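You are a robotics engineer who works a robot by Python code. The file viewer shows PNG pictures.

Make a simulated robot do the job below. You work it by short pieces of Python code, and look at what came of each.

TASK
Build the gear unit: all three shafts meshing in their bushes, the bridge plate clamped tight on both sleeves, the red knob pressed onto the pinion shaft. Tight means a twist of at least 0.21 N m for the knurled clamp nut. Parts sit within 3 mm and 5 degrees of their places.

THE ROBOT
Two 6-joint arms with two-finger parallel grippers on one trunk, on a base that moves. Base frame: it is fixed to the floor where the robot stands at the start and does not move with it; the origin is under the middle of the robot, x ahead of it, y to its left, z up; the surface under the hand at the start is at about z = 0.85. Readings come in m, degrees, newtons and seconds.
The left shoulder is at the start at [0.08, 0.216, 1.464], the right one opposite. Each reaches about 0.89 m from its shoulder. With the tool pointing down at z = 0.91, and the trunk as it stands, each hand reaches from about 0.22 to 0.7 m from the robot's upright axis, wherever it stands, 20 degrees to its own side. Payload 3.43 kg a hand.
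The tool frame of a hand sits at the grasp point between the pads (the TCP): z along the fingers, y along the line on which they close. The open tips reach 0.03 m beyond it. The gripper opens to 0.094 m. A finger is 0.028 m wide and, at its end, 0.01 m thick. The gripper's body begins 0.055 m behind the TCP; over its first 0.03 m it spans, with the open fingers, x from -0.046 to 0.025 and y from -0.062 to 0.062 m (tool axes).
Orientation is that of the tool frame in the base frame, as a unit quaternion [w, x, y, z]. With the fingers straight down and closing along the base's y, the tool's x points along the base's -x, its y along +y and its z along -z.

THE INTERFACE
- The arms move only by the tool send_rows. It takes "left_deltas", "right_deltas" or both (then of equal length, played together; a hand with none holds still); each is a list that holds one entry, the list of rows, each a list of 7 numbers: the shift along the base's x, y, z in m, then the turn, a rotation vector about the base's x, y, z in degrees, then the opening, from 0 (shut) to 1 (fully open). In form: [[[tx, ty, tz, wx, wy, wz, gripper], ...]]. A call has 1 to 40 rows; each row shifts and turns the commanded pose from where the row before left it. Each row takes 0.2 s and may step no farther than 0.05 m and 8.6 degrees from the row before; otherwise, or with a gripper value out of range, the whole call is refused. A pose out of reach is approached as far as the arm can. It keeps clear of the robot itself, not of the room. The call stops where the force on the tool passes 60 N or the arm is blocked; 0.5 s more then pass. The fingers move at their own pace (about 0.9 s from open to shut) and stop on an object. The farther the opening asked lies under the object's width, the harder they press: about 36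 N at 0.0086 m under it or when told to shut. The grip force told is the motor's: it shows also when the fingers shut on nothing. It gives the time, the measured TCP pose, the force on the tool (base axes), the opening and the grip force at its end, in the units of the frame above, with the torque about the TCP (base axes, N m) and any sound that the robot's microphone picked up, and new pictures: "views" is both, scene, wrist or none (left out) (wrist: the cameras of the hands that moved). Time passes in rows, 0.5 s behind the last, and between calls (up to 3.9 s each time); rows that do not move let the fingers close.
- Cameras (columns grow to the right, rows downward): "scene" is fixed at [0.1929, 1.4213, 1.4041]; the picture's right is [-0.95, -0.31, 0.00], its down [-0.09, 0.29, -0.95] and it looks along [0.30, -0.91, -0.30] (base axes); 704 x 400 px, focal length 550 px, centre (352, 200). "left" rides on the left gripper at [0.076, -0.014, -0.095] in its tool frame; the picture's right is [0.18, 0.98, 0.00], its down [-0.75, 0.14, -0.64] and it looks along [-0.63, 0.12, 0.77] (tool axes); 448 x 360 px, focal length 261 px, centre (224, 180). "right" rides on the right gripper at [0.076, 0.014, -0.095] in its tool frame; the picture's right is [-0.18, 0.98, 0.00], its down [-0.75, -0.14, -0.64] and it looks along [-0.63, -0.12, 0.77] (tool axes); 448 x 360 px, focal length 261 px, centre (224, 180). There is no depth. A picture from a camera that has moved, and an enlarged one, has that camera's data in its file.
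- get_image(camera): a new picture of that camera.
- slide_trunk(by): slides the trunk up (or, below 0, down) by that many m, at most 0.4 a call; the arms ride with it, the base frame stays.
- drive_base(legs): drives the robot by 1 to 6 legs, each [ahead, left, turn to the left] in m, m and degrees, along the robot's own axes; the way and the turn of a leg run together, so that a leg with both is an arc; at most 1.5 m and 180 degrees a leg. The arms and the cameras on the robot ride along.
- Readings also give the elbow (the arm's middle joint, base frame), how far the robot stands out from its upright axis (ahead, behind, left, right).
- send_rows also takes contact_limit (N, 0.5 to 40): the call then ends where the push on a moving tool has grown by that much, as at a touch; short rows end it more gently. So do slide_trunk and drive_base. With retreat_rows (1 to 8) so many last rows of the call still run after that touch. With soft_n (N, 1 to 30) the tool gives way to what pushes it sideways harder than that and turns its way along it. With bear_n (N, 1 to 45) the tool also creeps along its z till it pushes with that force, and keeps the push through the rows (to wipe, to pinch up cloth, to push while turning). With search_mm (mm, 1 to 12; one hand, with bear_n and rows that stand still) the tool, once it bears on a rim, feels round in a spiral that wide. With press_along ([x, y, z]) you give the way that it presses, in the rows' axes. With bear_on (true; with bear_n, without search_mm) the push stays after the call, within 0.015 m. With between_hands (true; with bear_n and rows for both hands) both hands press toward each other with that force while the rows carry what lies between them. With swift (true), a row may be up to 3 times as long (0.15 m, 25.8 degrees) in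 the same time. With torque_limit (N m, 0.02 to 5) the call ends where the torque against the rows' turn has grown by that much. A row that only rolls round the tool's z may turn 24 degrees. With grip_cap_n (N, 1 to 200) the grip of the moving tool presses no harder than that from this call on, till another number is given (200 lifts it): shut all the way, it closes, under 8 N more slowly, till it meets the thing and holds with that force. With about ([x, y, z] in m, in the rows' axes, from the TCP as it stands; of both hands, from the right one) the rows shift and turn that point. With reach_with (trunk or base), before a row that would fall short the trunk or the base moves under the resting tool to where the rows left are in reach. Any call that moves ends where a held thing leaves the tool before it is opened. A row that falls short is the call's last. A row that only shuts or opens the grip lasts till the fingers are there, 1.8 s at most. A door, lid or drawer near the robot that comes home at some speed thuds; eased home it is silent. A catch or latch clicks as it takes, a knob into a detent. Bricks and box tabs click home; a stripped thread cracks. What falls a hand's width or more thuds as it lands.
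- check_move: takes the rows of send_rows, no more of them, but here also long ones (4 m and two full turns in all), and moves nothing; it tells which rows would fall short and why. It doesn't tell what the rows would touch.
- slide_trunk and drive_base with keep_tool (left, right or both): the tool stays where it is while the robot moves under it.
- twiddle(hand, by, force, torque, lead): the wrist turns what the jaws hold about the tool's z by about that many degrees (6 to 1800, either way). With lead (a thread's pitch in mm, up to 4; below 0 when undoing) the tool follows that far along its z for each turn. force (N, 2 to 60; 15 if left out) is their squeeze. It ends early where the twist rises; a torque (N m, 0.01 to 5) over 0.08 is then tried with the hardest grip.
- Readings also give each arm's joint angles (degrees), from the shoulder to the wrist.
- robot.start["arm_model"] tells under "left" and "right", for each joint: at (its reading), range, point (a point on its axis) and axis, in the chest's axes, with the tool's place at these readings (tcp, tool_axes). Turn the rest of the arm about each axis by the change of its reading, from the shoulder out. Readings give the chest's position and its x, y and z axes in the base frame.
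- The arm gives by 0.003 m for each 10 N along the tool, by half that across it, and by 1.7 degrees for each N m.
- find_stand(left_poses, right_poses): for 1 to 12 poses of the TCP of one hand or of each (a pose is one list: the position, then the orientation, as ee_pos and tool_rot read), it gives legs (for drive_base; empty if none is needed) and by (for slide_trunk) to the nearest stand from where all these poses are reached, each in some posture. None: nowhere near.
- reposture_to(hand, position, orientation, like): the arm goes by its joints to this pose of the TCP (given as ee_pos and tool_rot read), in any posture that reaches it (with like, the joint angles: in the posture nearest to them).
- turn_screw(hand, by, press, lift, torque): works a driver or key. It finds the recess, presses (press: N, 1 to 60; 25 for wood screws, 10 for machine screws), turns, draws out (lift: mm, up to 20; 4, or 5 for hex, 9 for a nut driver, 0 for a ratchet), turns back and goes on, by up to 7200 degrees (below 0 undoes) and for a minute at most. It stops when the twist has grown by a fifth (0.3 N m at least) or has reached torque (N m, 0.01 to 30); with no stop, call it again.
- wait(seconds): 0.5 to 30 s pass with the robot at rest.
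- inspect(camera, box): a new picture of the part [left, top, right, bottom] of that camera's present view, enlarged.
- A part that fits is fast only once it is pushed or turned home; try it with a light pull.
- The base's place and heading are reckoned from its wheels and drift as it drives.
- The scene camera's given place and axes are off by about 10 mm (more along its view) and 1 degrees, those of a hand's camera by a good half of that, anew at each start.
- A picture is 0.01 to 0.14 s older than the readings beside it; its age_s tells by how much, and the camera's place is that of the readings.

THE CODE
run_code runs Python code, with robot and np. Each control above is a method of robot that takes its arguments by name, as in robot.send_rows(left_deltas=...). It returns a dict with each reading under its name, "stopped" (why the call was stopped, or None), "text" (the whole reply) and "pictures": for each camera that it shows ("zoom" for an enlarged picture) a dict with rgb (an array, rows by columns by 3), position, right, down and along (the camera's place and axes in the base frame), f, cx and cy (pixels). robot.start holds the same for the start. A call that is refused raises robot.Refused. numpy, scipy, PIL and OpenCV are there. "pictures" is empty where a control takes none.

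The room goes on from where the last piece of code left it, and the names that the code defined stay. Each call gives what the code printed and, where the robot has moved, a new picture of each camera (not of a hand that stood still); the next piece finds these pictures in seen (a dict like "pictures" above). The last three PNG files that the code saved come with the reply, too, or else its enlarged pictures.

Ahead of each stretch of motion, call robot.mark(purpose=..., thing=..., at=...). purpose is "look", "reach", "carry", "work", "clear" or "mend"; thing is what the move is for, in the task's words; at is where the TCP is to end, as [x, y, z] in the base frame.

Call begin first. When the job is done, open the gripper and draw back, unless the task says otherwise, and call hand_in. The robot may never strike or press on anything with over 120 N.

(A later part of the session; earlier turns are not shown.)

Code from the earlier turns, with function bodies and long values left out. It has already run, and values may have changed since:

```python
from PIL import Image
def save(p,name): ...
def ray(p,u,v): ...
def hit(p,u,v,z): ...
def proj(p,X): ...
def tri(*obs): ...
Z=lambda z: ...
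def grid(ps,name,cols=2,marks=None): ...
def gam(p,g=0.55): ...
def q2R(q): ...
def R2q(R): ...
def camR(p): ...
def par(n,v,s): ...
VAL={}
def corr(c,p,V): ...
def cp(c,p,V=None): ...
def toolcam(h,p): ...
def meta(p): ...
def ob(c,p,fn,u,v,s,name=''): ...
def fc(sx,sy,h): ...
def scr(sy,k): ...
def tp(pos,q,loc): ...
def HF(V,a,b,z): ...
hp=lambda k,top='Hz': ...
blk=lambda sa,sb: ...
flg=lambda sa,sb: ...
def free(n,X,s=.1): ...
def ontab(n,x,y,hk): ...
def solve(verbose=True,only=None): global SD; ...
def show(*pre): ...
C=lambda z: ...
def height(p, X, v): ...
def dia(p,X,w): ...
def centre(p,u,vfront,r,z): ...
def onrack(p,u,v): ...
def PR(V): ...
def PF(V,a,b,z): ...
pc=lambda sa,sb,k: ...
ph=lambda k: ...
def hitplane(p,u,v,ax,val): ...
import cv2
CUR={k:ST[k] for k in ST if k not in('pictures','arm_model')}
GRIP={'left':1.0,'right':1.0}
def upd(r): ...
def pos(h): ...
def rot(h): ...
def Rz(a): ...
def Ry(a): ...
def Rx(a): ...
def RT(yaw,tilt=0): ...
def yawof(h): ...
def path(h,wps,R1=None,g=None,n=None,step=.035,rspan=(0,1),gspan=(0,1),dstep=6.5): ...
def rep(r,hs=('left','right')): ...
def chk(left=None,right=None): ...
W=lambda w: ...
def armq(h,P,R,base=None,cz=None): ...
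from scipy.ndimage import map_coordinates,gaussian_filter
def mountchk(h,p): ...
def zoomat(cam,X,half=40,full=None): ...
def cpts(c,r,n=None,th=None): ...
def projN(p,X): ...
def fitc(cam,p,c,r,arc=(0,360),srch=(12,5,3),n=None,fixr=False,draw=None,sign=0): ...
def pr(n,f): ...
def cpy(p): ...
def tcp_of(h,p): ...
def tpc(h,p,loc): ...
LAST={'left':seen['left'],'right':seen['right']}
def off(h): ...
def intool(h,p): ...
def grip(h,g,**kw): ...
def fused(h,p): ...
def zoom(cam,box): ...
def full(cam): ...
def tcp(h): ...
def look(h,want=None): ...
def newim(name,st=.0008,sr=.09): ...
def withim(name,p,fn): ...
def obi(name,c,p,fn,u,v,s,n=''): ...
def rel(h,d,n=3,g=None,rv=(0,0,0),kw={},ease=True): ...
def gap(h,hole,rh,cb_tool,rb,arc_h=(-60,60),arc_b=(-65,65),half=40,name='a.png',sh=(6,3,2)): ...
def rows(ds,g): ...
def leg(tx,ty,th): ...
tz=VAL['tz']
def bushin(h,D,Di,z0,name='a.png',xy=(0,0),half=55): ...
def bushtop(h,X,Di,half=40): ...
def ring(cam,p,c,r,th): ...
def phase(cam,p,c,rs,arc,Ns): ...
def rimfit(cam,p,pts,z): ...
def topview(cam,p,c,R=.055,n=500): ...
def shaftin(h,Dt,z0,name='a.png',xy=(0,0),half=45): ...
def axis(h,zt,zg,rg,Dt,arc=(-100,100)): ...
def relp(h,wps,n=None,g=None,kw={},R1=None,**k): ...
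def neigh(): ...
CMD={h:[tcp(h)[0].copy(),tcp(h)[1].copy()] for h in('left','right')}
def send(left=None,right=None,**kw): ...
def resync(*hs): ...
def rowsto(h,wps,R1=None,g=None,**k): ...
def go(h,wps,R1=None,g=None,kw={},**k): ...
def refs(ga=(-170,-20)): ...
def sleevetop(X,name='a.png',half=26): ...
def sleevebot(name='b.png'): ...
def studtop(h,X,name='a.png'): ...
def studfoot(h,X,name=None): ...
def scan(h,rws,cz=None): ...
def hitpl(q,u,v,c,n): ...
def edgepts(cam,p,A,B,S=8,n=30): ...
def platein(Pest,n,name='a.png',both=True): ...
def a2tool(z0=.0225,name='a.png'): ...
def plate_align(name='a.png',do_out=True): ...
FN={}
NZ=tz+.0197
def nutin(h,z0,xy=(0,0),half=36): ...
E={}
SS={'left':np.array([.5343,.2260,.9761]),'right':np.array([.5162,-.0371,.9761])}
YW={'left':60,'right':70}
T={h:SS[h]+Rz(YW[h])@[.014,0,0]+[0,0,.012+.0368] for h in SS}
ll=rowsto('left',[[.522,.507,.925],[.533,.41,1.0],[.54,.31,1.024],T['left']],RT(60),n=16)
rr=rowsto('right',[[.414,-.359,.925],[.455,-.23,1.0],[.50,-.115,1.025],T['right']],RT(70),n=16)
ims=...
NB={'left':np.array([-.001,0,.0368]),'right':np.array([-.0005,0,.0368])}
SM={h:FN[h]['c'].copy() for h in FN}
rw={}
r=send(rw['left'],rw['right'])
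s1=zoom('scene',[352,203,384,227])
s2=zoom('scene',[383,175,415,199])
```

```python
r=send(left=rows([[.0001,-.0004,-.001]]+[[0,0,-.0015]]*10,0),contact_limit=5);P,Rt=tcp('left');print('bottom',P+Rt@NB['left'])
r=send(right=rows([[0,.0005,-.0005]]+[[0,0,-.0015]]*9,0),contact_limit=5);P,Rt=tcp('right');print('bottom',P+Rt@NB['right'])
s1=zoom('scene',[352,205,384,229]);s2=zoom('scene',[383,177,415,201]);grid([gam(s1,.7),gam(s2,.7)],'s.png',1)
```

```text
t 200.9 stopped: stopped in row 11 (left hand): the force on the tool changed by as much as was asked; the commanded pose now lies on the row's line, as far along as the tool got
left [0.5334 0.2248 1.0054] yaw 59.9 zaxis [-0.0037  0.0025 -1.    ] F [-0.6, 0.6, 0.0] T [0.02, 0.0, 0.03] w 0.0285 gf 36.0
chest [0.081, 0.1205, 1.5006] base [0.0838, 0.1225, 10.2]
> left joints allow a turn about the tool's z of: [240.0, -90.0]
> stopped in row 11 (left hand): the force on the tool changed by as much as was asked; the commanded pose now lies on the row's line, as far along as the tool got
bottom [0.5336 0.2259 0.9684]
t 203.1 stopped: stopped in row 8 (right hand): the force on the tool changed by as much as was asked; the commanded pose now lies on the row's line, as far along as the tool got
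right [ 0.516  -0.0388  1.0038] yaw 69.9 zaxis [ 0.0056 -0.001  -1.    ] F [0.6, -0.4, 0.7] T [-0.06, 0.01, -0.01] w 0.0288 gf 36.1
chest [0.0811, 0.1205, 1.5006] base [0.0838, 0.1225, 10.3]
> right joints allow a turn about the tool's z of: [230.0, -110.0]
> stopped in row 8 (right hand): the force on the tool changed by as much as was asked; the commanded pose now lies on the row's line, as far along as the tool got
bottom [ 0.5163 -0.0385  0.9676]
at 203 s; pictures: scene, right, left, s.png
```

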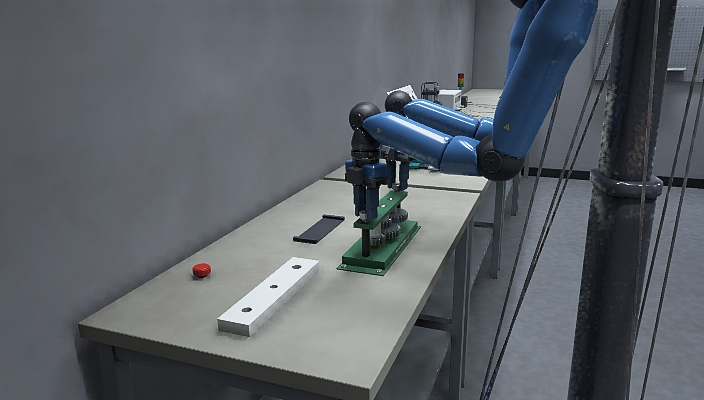

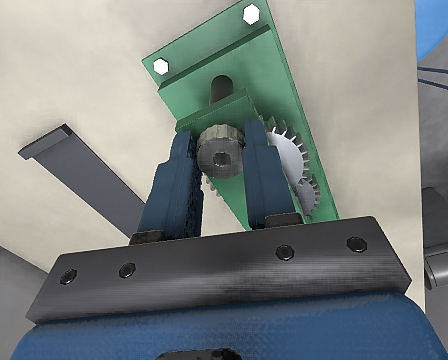

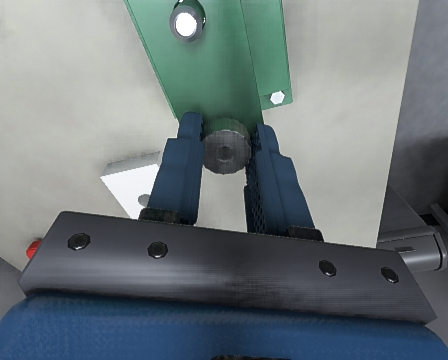

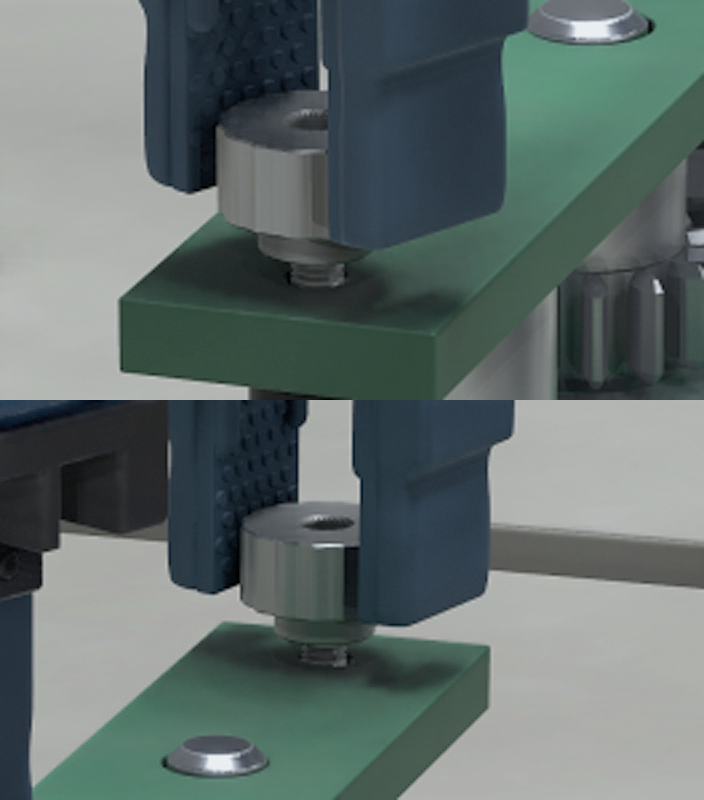

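```python
robot.mark(purpose='work',thing='right knurled clamp nut',at=[.516,-.038,.998])
r=upd(robot.twiddle(hand='right',by=720,force=15,torque=.33,lead=1.25));rep(r,['right']);resync('right')
s2=zoom('scene',[383,177,415,201]);save(gam(s2,.7),'s.png')
_,im=nutin('right',.0171);Image.fromarray(im['rgb']).save('a.png')
```

```text
t 242.7 stopped: None
right [ 0.517  -0.0377  1.0027] yaw -110.4 zaxis [ 0.0006 -0.0044 -1.    ] F [-0.7, 0.5, 0.1] T [-0.01, 0.01, 0.02] w 0.0451 gf 0.1
chest [0.0811, 0.1204, 1.5006] base [0.0838, 0.1225, 10.3]
> fingers rolled: 720.0
> strokes: 5
fusedTCP [ 0.5164 -0.037   1.0023] z [-0.0001 -0.0029 -1.    ] want None
right nut in tool [ 0.0006 -0.0001  0.0171] D 10.11 res 0.52
at 243 s; pictures: scene, right, s.png, a.png
```

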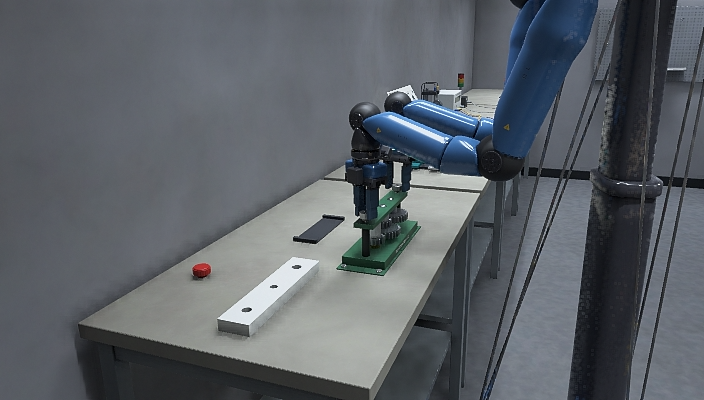

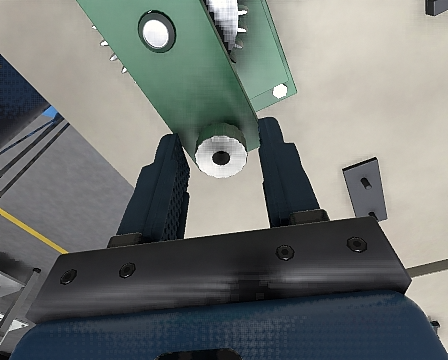

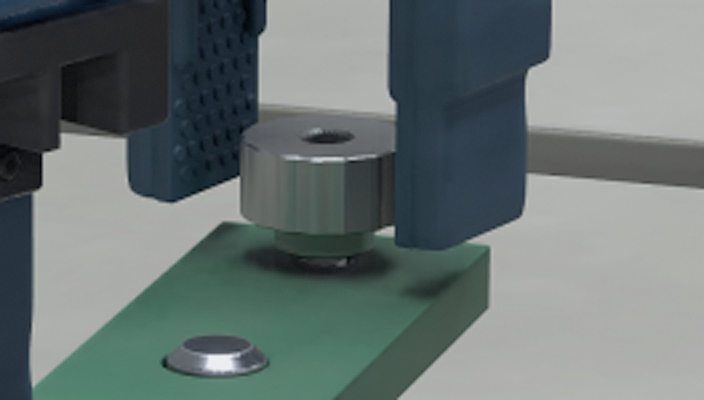

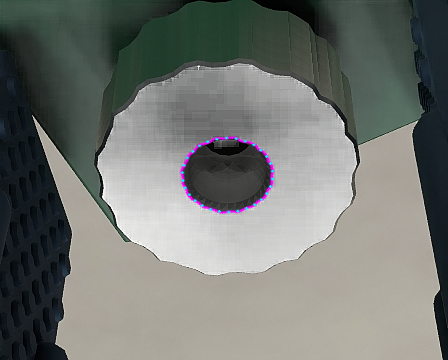

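```python
GRIP['right']=W(CUR['right_width'])
r=upd(robot.twiddle(hand='right',by=1800,force=15,torque=.33,lead=1.25));rep(r,['right']);resync('right')
s2=zoom('scene',[383,177,415,201]);save(gam(s2,.7),'s.png')
```

```text
t 323.4 stopped: the twist at the wrist rose to the torque asked for
right [ 0.5164 -0.0375  0.9961] yaw -76.2 zaxis [ 0.0026 -0.0097 -1.    ] F [0.1, -0.2, -0.7] T [0.01, -0.02, -0.04] w 0.0444 gf 0.1
chest [0.0811, 0.1204, 1.5006] base [0.0838, 0.1225, 10.3]
> fingers rolled: 862.0
> strokes: 8
> stopped: the twist at the wrist rose to the torque asked for
fusedTCP [ 0.5166 -0.0371  0.9966] z [ 0.0022 -0.0106 -0.9999] want None
at 323 s; pictures: scene, right, s.png
```

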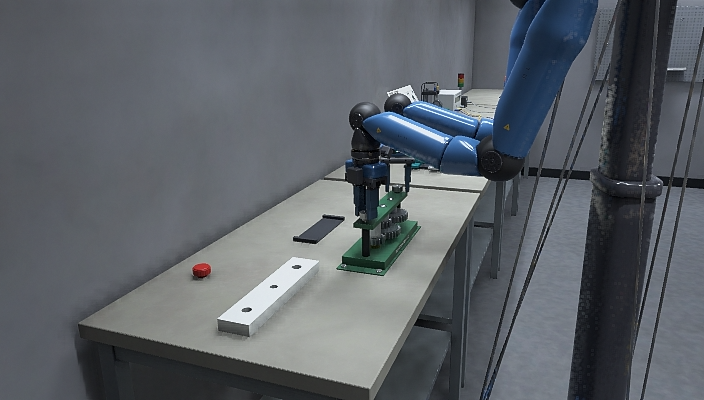

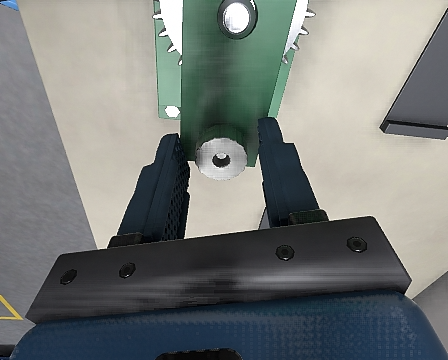

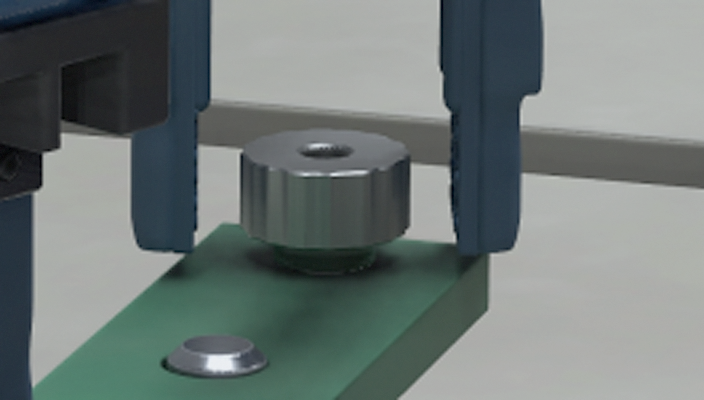

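```python
GRIP['right']=W(CUR['right_width'])
robot.mark(purpose='clear',thing='right knurled clamp nut',at=[.45,-.19,1.025])
r=go('right',[[.516,-.041,1.018],[.495,-.10,1.028],[.45,-.19,1.025]],RT(-65),W(.05),n=8,rspan=(.3,1))
robot.mark(purpose='work',thing='left knurled clamp nut',at=[.534,.226,.998])
r=upd(robot.twiddle(hand='left',by=1800,force=15,torque=.33,lead=1.25));rep(r,['left']);resync('left');GRIP['left']=W(CUR['left_width'])
s1=zoom('scene',[352,205,384,229]);s2=zoom('scene',[383,177,415,201]);grid([gam(s1,.7),gam(s2,.7)],'s.png',1)
```

```text
t 325.4 stopped: None
right [ 0.4487 -0.1911  1.0252] yaw -65.3 zaxis [-0.0006  0.0028 -1.    ] F [-1.1, 0.6, -0.5] T [-0.02, 0.02, 0.03] w 0.0498 gf 0.1
chest [0.081, 0.1203, 1.5006] base [0.0838, 0.1226, 10.3]
> right joints allow a turn about the tool's z of: [130.0, -210.0]
fusedTCP [ 0.4483 -0.1913  1.0254] z [ 0.0003  0.0029 -1.    ] want [ 0.45  -0.19   1.025]
t 386.8 stopped: None
left [0.5351 0.2259 0.9999] yaw -160.8 zaxis [ 0.0079  0.0135 -0.9999] F [0.4, -0.2, -0.1] T [0.02, 0.0, -0.01] w 0.0451 gf 0.0
chest [0.0813, 0.1204, 1.5006] base [0.0838, 0.1225, 10.3]
> fingers rolled: 1120.0
> strokes: 7
fusedTCP [0.5346 0.226  1.0001] z [ 0.0067  0.0134 -0.9999] want None
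at 387 s; pictures: scene, right, left, s.png
```

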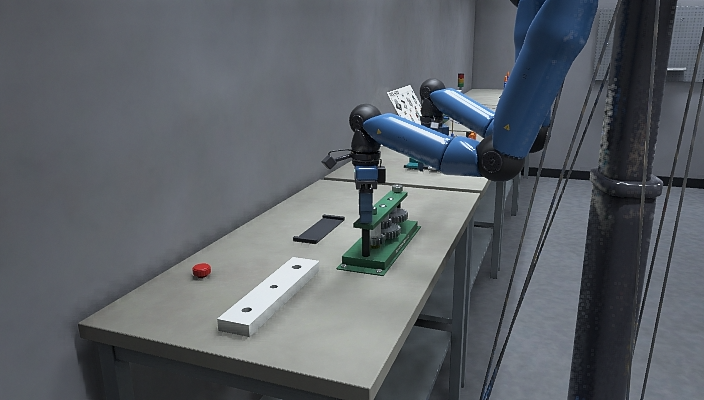

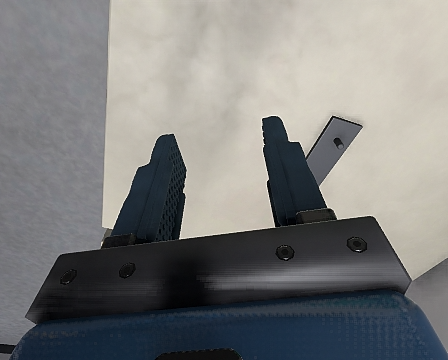

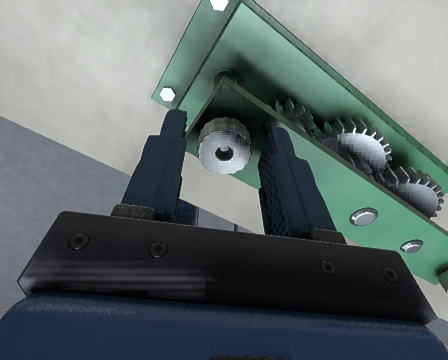

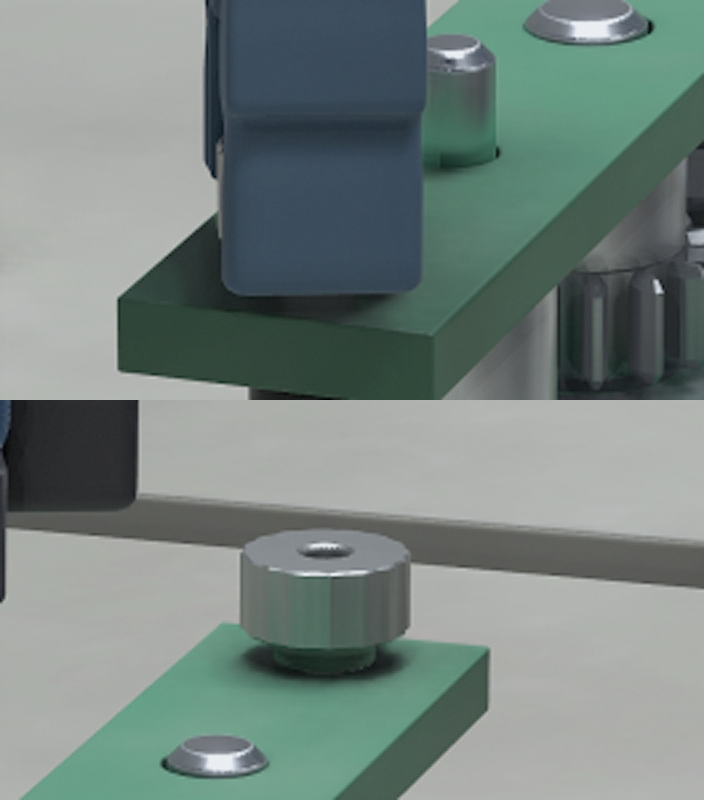

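```python
_,im=nutin('left',.0171)
r=upd(robot.twiddle(hand='left',by=1080,force=15,torque=.33,lead=1.25));rep(r,['left']);resync('left');GRIP['left']=W(CUR['left_width'])
s1=zoom('scene',[352,205,384,229]);s2=zoom('scene',[383,177,415,201]);grid([gam(s1,.7),gam(s2,.7)],'s.png',1)
```

```text
left nut in tool [-0.0006 -0.0003  0.0171] D 10.06 res 0.54
t 442.6 stopped: the twist at the wrist rose to the torque asked for
left [0.5335 0.2258 0.9993] yaw -30.3 zaxis [ 0.0002  0.0082 -1.    ] F [0.0, 0.2, -0.5] T [-0.03, 0.01, -0.01] w 0.0457 gf 0.0
chest [0.0813, 0.1204, 1.5006] base [0.0838, 0.1225, 10.3]
> fingers rolled: 410.0
> strokes: 6
> stopped: the twist at the wrist rose to the torque asked for
fusedTCP [0.5331 0.2258 0.9998] z [-0.0007  0.0081 -1.    ] want None
at 443 s; pictures: scene, left, s.png
```

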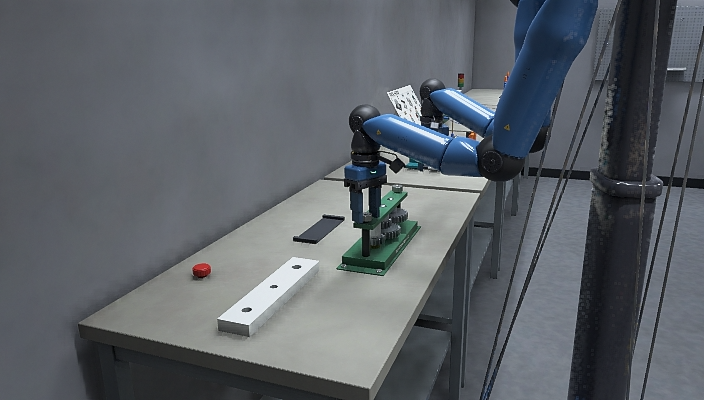

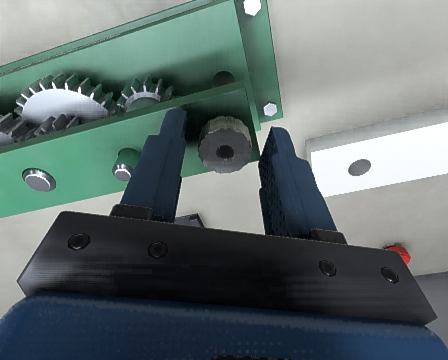

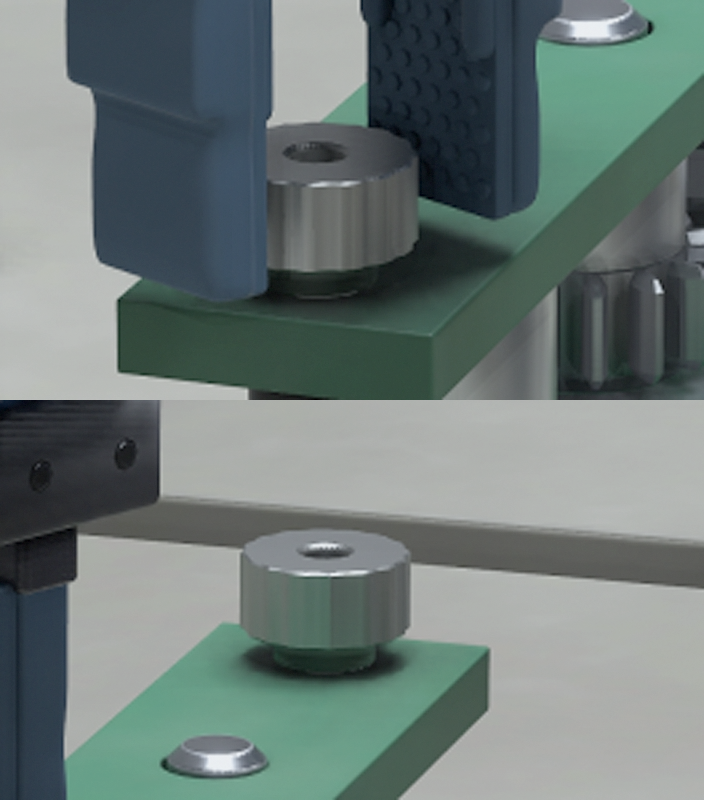

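```python
robot.mark(purpose='clear',thing='left knurled clamp nut',at=[.66,.30,1.025])
r=go('left',[[.534,.226,1.02],[.575,.245,1.033],[.66,.30,1.025]],RT(-55),W(.066),n=8,rspan=(.35,1),gspan=(.35,1))
B_=(.08,.165,-35);print(leg(*B_),armq('left',tcp('left')[0],rot('left'),base=B_))
s=zoom('scene',[335,178,435,278]);save(gam(s,.8),'s.png')
robot.mark(purpose='reach',thing='red knob',at=[.889,.39,.888])
r=upd(robot.drive_base(legs=[leg(*B_)],keep_tool='left'));rep(r);resync()
```

```text
t 444.8 stopped: None
left [0.6587 0.299  1.024 ] yaw -55.3 zaxis [-0.0009 -0.0018 -1.    ] F [1.4, -0.3, 0.2] T [0.01, 0.02, -0.01] w 0.0663 gf 0.0
chest [0.081, 0.1204, 1.5006] base [0.0837, 0.1225, 10.3]
> left joints allow a turn about the tool's z of: [120.0, -220.0]
fusedTCP [0.6589 0.2994 1.0245] z [-0.0001 -0.0013 -1.    ] want [0.66  0.3   1.025]
[-0.01304143633398424, 0.04180554101841345, -45.3] {'r': np.float64(0.389), 'D': np.float64(0.474), 'pitch': 111.9, 'elbow_z': np.float64(1.146)}
t 451.8 stopped: None
left [0.6602 0.2959 1.0233] yaw -55.9 zaxis [ 0.0053 -0.0028 -1.    ] F [0.3, 1.2, 0.5] T [-0.01, -0.02, 0.01] w 0.0663 gf 0.1
right [ 0.113  -0.3172  1.0255] yaw -110.9 zaxis [-0.0011  0.0016 -1.    ] F [-0.4, 0.3, 0.2] T [0.03, -0.01, 0.02] w 0.0498 gf 0.1
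chest [0.0791, 0.1616, 1.5012] base [0.0772, 0.1649, -35.3]
fusedTCP [0.6599 0.2958 1.0234] z [ 0.004  -0.0026 -1.    ] want None
fusedTCP [ 0.1139 -0.318   1.0251] z [-0.0005  0.0005 -1.    ] want None
at 452 s; pictures: scene, right, left, s.png
```

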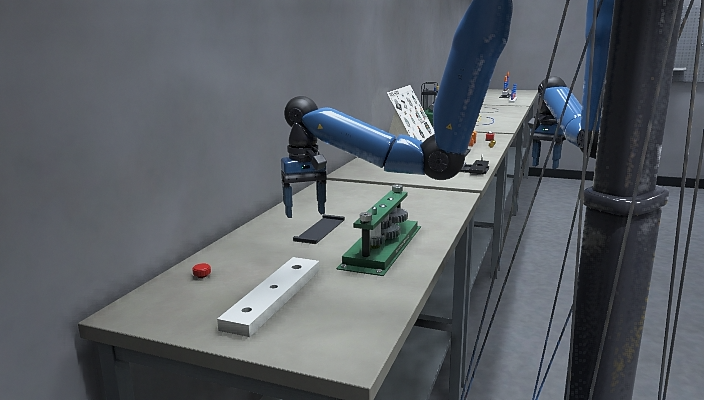

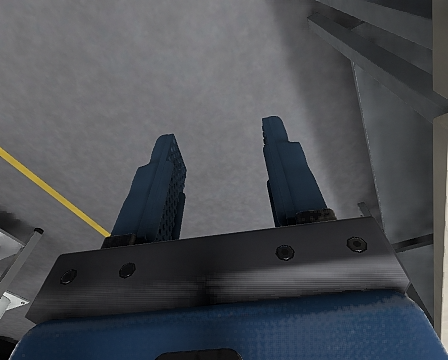

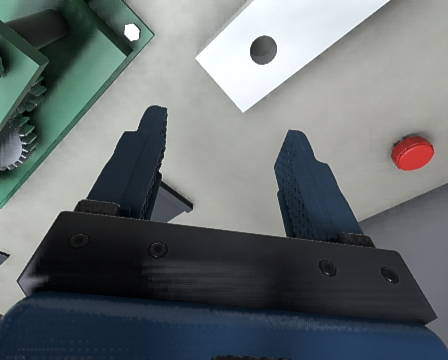

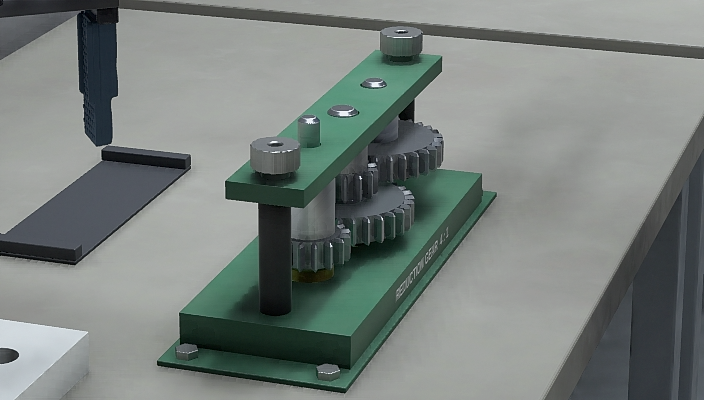

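```python
ql=cp('left',LAST['left'])
X=flg(1,1)(VAL);DR=hit(ql,155,35,X[2])-X;print('drift',DR)
K=hit(ql,415,154,tz+.0235);print('knob',K)
T=np.array([K[0]-.018,K[1]-.003,1.0])
print(armq('left',T,RT(-75)),armq('left',T,RT(-75),cz=1.335),armq('left',[K[0],K[1],.888],RT(-75),cz=1.335))
ll=rowsto('left',[T],RT(-75),W(.066));r=chk(ll)
if r['text'].startswith('every') and armq('left',T,RT(-75),cz=1.335)['pitch']<114:
    r=send(ll)
    r=upd(robot.slide_trunk(by=-.165,keep_tool='left'));rep(r);resync()
    pz=zoomat('left',K,40,LAST['left']);im=cpy(pz)
    fk=fitc('left',pz,K,.0215,srch=(20,10,5),arc=(75,285),draw=im);pr('knob rim',fk);grid([pz,{'rgb':im}],'a.png')
    s=zoom('scene',[183,257,221,285]);save(gam(s,.7),'s.png')
```

```text
drift [ 0.0036 -0.0019  0.    ]
knob [0.8834 0.3855 0.8741]
{'r': np.float64(0.604), 'D': np.float64(0.673), 'pitch': 81.5, 'elbow_z': np.float64(1.289)} {'r': np.float64(0.604), 'D': np.float64(0.618), 'pitch': 111.7, 'elbow_z': np.float64(1.122)} {'r': np.float64(0.622), 'D': np.float64(0.668), 'pitch': 88.7, 'elbow_z': np.float64(1.137)}
every row is in reach
t 454.3 stopped: None
left [0.8651 0.3829 0.9995] yaw -74.9 zaxis [-0.0005 -0.0072 -1.    ] F [0.2, -0.1, 0.2] T [0.02, 0.04, 0.02] w 0.0663 gf 0.1
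chest [0.0784, 0.1636, 1.5018] base [0.0772, 0.165, -35.3]
> left joints allow a turn about the tool's z of: [80.0, -250.0]
t 457.3 stopped: None
left [0.8652 0.3833 0.9996] yaw -74.9 zaxis [-0.0005 -0.0072 -1.    ] F [-0.1, -0.8, 0.8] T [-0.01, -0.02, 0.0] w 0.0663 gf 0.1
right [ 0.114  -0.3184  0.8598] yaw -110.9 zaxis [ 0.  0. -1.] F [-0.1, -0.6, -0.8] T [-0.02, 0.0, 0.01] w 0.0498 gf 0.1
chest [0.079, 0.163, 1.3384] base [0.0772, 0.165, -35.3]
fusedTCP [0.8645 0.3837 0.9999] z [-0.0003 -0.0068 -1.    ] want None
fusedTCP [ 0.1133 -0.318   0.861 ] z [-0.0005 -0.     -1.    ] want None
knob rim [0.8866 0.3869 0.8741] D 44.39 res 2.12
at 457 s; pictures: scene, right, left, a.png, s.png
```

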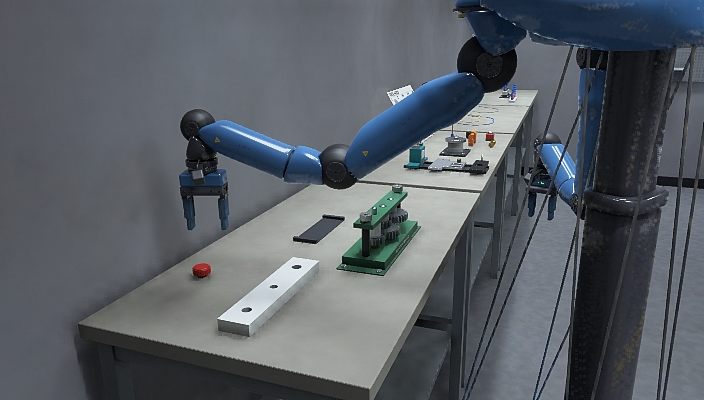

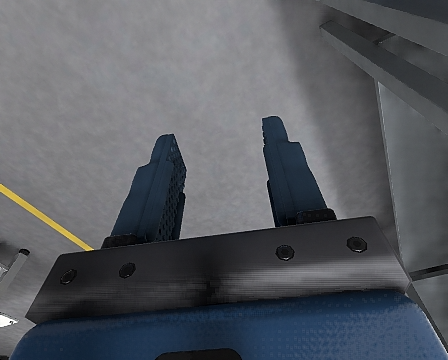

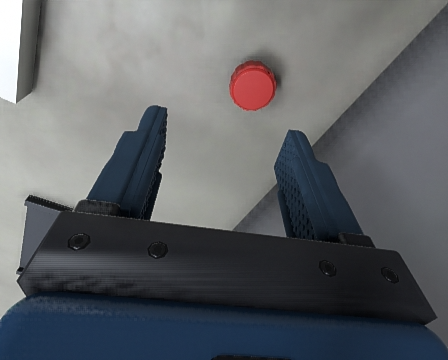

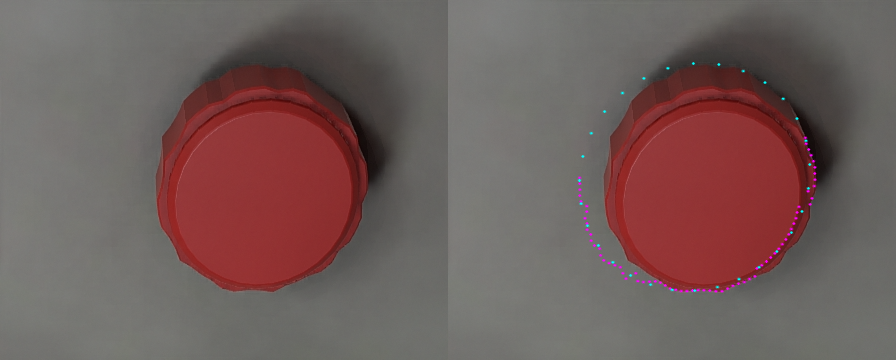

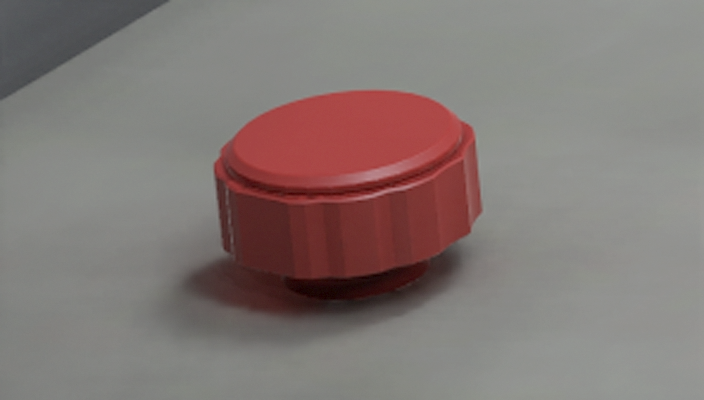

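```python
KZ=tz+.024;im=cpy(pz);fk=fitc('left',pz,hit(cp('left',pz),264,198,KZ),.0181,srch=(4,2),draw=im);pr('knob top',fk);Image.fromarray(im).save('b.png')
K=fk['c'];DK=2*fk['r']
r=go('left',[[K[0]-.002,K[1],.93],[K[0],K[1],.8875]],RT(-75),n=8)
def knobin(z0,xy=(0,0),name='a.png'):
    P,Rt=tcp('left');c0=P+Rt@[xy[0],xy[1],z0];pz=zoomat('left',c0,52,LAST['left']);im=cpy(pz)
    f=fitc('left',pz,c0,.0213,srch=(18,9,4),arc=(125,235),fixr=True) if False else None
    red=pz['rgb'].astype(float);m=(red[...,0]>1.5*red[...,1])&(red[...,0]>30);ys,xs=np.nonzero(m)
    q=cp('left',pz);u=(np.percentile(xs,.3)+np.percentile(xs,99.7))/2;vb=np.percentile(ys,99.9)
    X=hit(q,u,vb,c0[2]-.002);d=X-q['position'];d[2]=0;c1=X-d/np.linalg.norm(d)*.021;c1[2]=c0[2]
    f=fitc('left',pz,c1,DK/2,srch=(6,3,2),draw=im,n=-Rt[:,2],arc=(-100,100),fixr=True);Image.fromarray(im).save(name)
    t=Rt.T@(f['c']-P);print('knob in tool',t,'res %.2f'%f['res']);return t
e=knobin(tcp('left')[0][2]-KZ)
```

```text
knob top [0.8905 0.3862 0.8746] D 36.13 res 0.54
t 459.3 stopped: None
left [0.8898 0.3866 0.8885] yaw -75.0 zaxis [ 0.0008  0.0044 -1.    ] F [-0.2, 0.4, -0.9] T [-0.04, 0.01, -0.01] w 0.0663 gf 0.0
chest [0.0791, 0.163, 1.3384] base [0.0772, 0.165, -35.3]
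> left joints allow a turn about the tool's z of: [80.0, -250.0]
fusedTCP [0.8905 0.3864 0.8887] z [ 0.0018  0.0045 -1.    ] want [0.8905 0.3862 0.8875]
knob in tool [0.0008 0.0013 0.0142] res 0.53
at 459 s; pictures: scene, left, b.png, a.png
```

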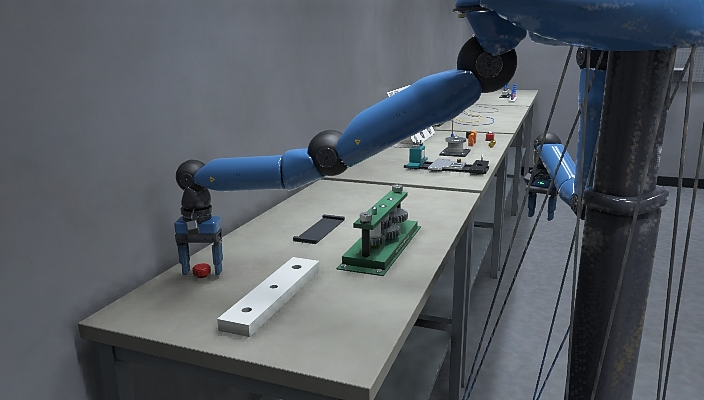

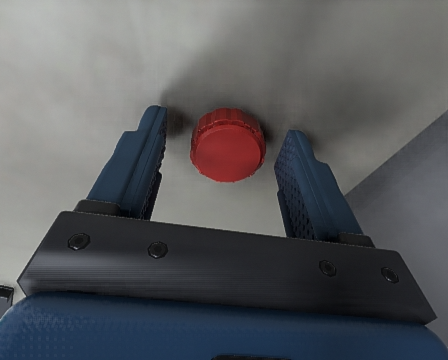

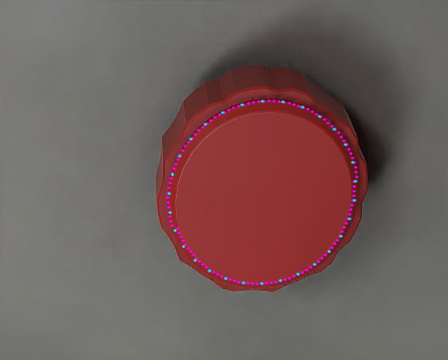

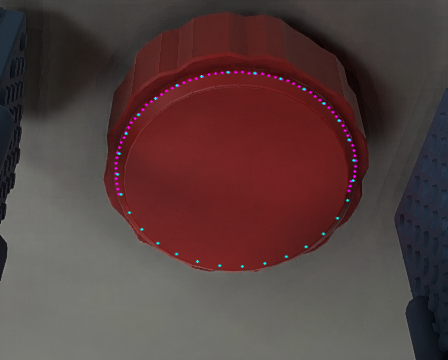

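```python
def knobflat(z0,name='a.png',xy=(0,0)):
    P,Rt=tcp('left');c0=P+Rt@[xy[0],xy[1],z0];pz=zoomat('left',c0,48,LAST['left']);q=cp('left',pz)
    g=pz['rgb'].astype(float)[...,0];ridge=gaussian_filter(g,.8)-gaussian_filter(g,2.5);best=(-9,)
    th=np.arange(0,360,3.)
    def sc_(a):
        U=projN(q,cpts(c0+Rt@[a[0],a[1],0],a[2],-Rt[:,2],th));return np.mean(np.clip(map_coordinates(ridge,[U[:,1]-.5,U[:,0]-.5],order=1),-1,2))
    for dx in np.arange(-.003,.0031,.0002):
        for dy in np.arange(-.002,.0021,.0002):
            for rr_ in np.arange(.0162,.0178,.0002):
                v=sc_([dx,dy,rr_])
                if v>best[0]: best=(v,dx,dy,rr_)
    im=gam(pz,.6)['rgb'].copy()
    for e in projN(q,cpts(c0+Rt@[best[1],best[2],0],best[3],-Rt[:,2],np.arange(0,360,15))): cv2.circle(im,(int(e[0]),int(e[1])),1,(0,255,255),-1)
    Image.fromarray(im).resize((896,720),Image.BICUBIC).save(name);t=np.array([xy[0]+best[1],xy[1]+best[2],z0]);print('flat in tool',t,'D',best[3]*2000,best[0]);return t
e=knobflat(tcp('left')[0][2]-KZ,'b.png')
d=tcp('left')[1]@[e[0]*.6,e[1]*.6,0];d[2]=-.001
r=send(left=rows([d],W(.056))+rows([[0,0,0]],0))
KT=knobflat(tcp('left')[0][2]-KZ)
```

```text
flat in tool [-0.0002  0.0016  0.0142] D 33.999999999999986 1.1217906057551752
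t 460.4 stopped: None
left [0.8913 0.3859 0.8877] yaw -75.0 zaxis [-0.0007  0.0056 -1.    ] F [0.1, -0.2, 0.9] T [0.02, 0.04, 0.0] w 0.0404 gf 35.9
chest [0.0788, 0.163, 1.3384] base [0.0772, 0.165, -35.3]
> left joints allow a turn about the tool's z of: [80.0, -250.0]
flat in tool [-0.0008  0.      0.013 ] D 35.19999999999998 1.2523783851551074
at 460 s; pictures: scene, left, b.png, a.png
```

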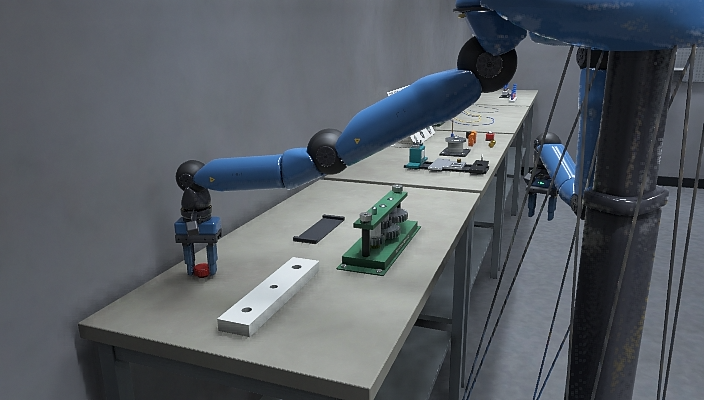

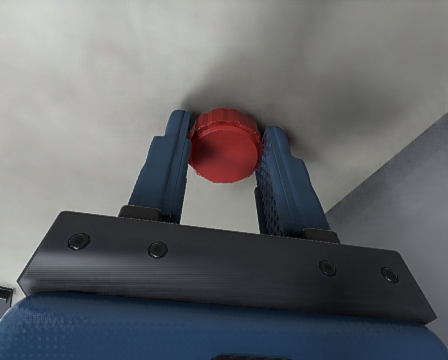

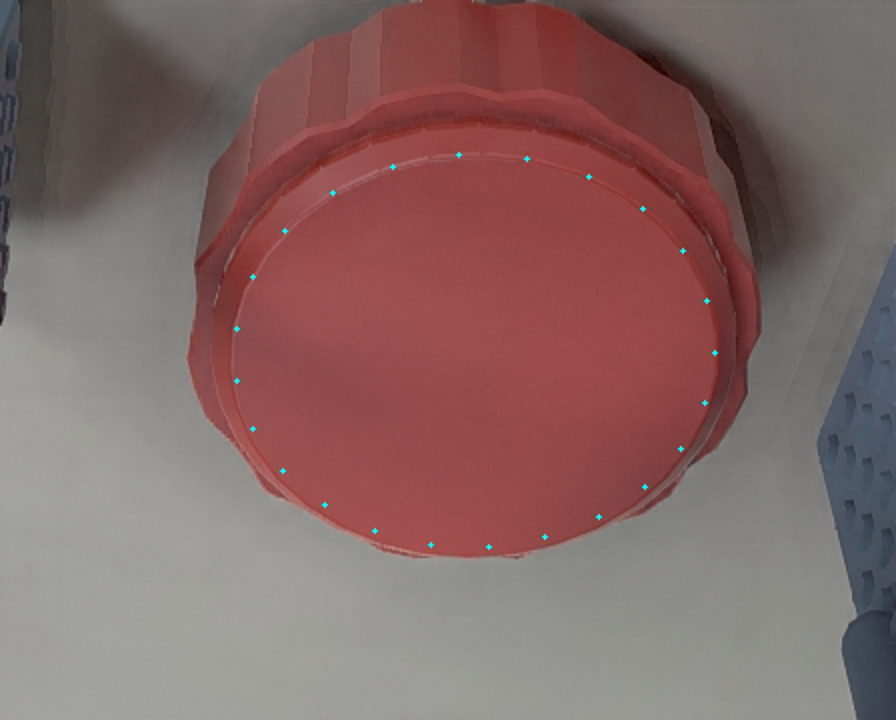

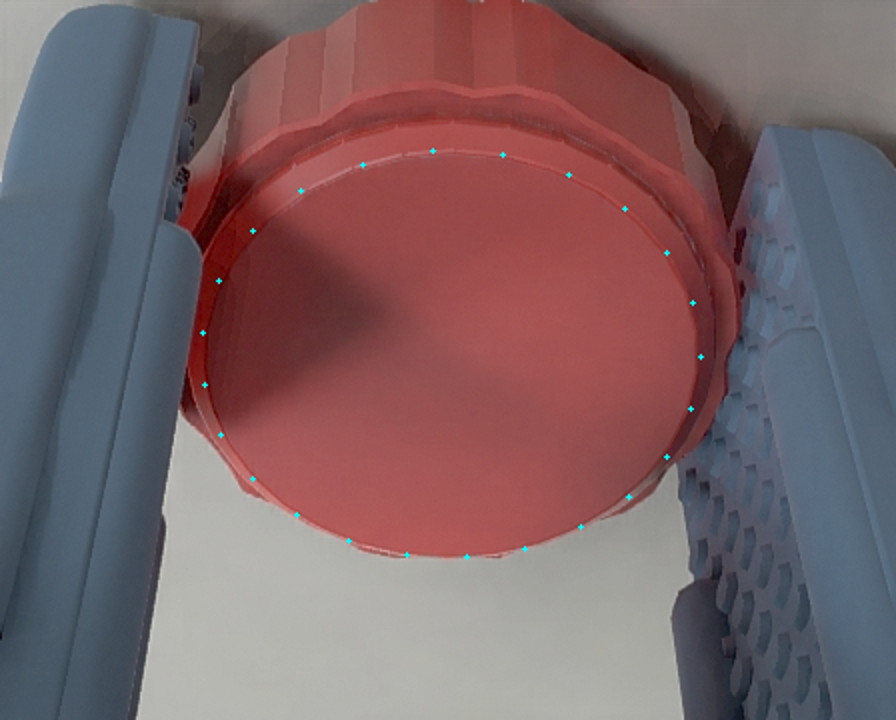

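```python
KB=np.array([-.0007,0,.0371])
robot.mark(purpose='carry',thing='red knob',at=[.533,.162,1.0])
r=upd(robot.slide_trunk(by=.163));rep(r,['left']);resync()
PT=np.array([.5325,.162,.9789]);T=PT+Rz(-75)@[.02,0,0]+[0,0,.012+.037]
ll=rowsto('left',[[.62,.175,1.032],T],RT(-75));scan('left',ll);r=chk(ll)
if r['text'].startswith('every') and CUR['left_width']>.036:
    r=send(ll)
    pz=zoomat('left',PT,28,LAST['left']);save(pz,'b.png');KT=knobflat(.013)
    s=zoom('scene',[355,183,403,219]);save(gam(s,.7),'s.png')
```

```text
t 463.0 stopped: None
left [0.8917 0.3854 1.0498] yaw -75.0 zaxis [-0.0007  0.0056 -1.    ] F [0.3, -0.3, 0.3] T [0.02, -0.02, -0.01] w 0.0404 gf 36.1
chest [0.0792, 0.163, 1.4996] base [0.0772, 0.165, -35.3]
fusedTCP [0.8915 0.3858 1.0493] z [ 0.0002  0.0054 -1.    ] want None
fusedTCP [ 0.1139 -0.3178  1.0233] z [ 0.0001 -0.0003 -1.    ] want None
[(0.665, 89.3), (0.65, 93.5), (0.634, 97.2), (0.615, 100.5), (0.594, 103.4), (0.573, 106.0), (0.551, 108.2), (0.53, 110.1), (0.509, 111.6), (0.489, 112.7), (0.471, 113.5), (0.455, 114.0), (0.44, 114.3), (0.427, 114.5), (0.416, 114.5), (0.408, 114.4)]
every row is in reach
t 466.7 stopped: None
left [0.5376 0.1431 1.0266] yaw -75.0 zaxis [-0.0007  0.0056 -1.    ] F [0.8, 0.2, -1.1] T [0.01, -0.01, -0.01] w 0.0404 gf 36.0
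chest [0.078, 0.1626, 1.4993] base [0.0772, 0.165, -35.3]
> left joints allow a turn about the tool's z of: [120.0, -210.0]
flat in tool [-0.001   0.0008  0.013 ] D 35.59999999999998 1.02362456110964
at 467 s; pictures: scene, right, left, b.png, a.png, s.png
```

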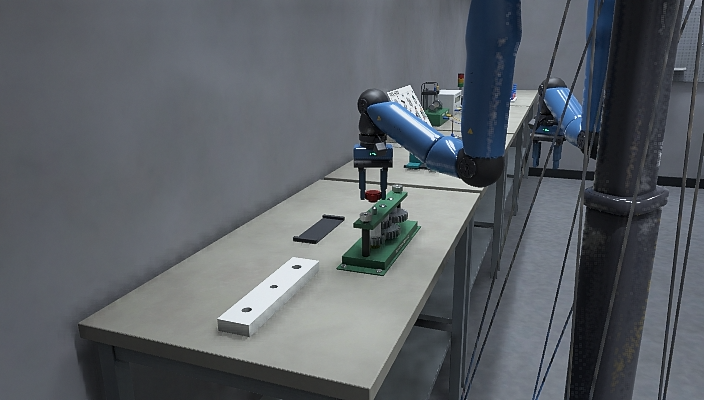

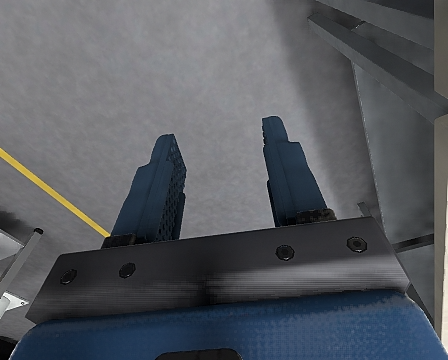

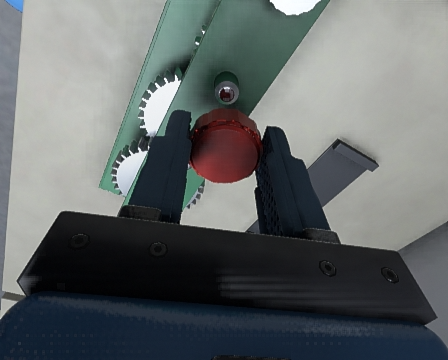

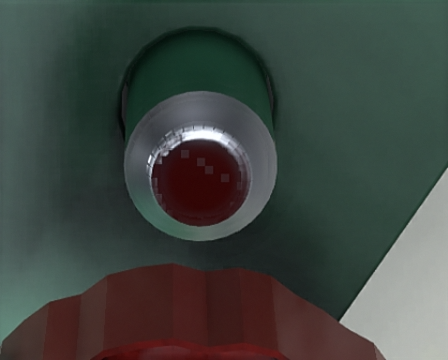

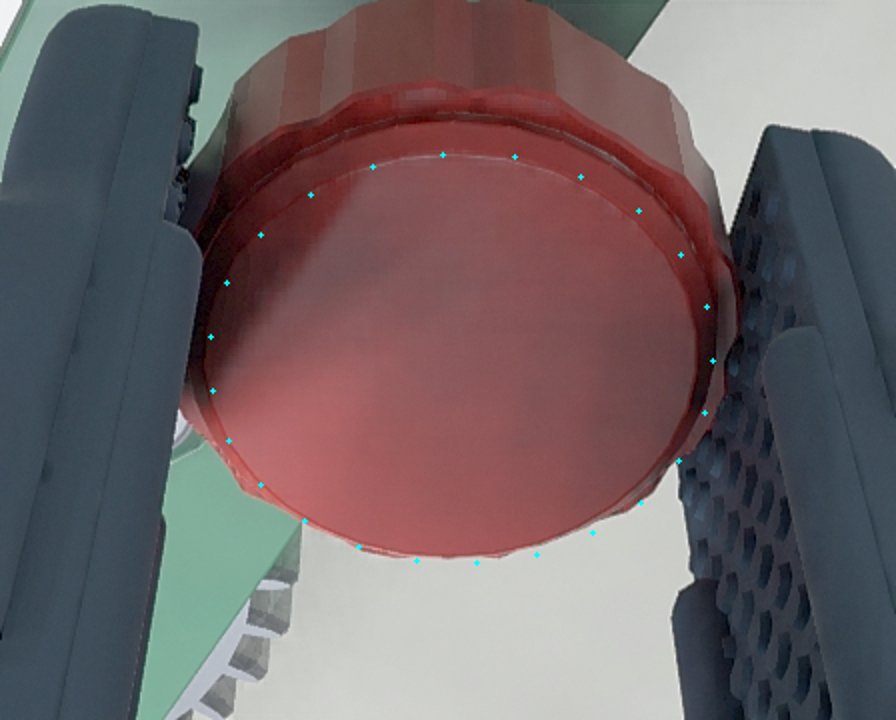

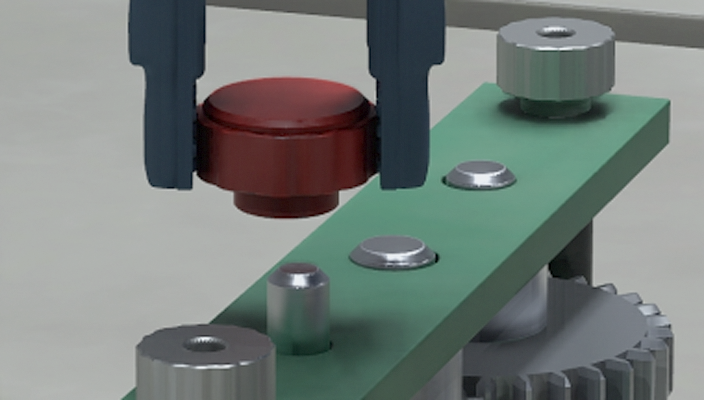

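```python
q=cp('left',pz);im=cpy(pz)
f1=fitc('left',pz,hit(q,200,180,.9789),.0045,srch=(4,2),arc=(60,300),draw=im);pr('flat',f1)
f2=fitc('left',pz,hit(q,200,165,.9763),.007,srch=(4,2),draw=im);pr('rim',f2);Image.fromarray(im).save('b.png')
PT=np.array([*((f1['c']+f2['c'])/2)[:2],.9789])
T=PT+[0,0,.003]-RT(-75)@KB;P=tcp('left')[0]
r=go('left',[T+[0,0,.003]+(P-T)*[.3,.3,0],T],RT(-75),n=4)
P,Rt=tcp('left');print('delta',PT-(P+Rt@KB))
s=zoom('scene',[359,190,391,214]);save(gam(s,.7),'s.png')
pn=zoom('left',[240,0,350,88]);save(pn,'a.png')
```

```text
flat [0.5302 0.1614 0.9789] D 8.90 res 0.05
rim [0.5302 0.1614 0.9763] D 14.03 res 0.10
t 467.9 stopped: None
left [0.529  0.1621 1.0205] yaw -75.0 zaxis [-0.0007  0.0056 -1.    ] F [-0.1, -0.1, -0.5] T [0.0, 0.0, 0.01] w 0.0404 gf 35.9
chest [0.0781, 0.1626, 1.4993] base [0.0772, 0.165, -35.3]
> left joints allow a turn about the tool's z of: [120.0, -220.0]
fusedTCP [0.5287 0.1621 1.0202] z [-0.0003  0.0055 -1.    ] want [0.5301 0.162  1.019 ]
delta [ 0.0014 -0.0003 -0.0042]
at 468 s; pictures: scene, left, b.png, s.png, a.png
```

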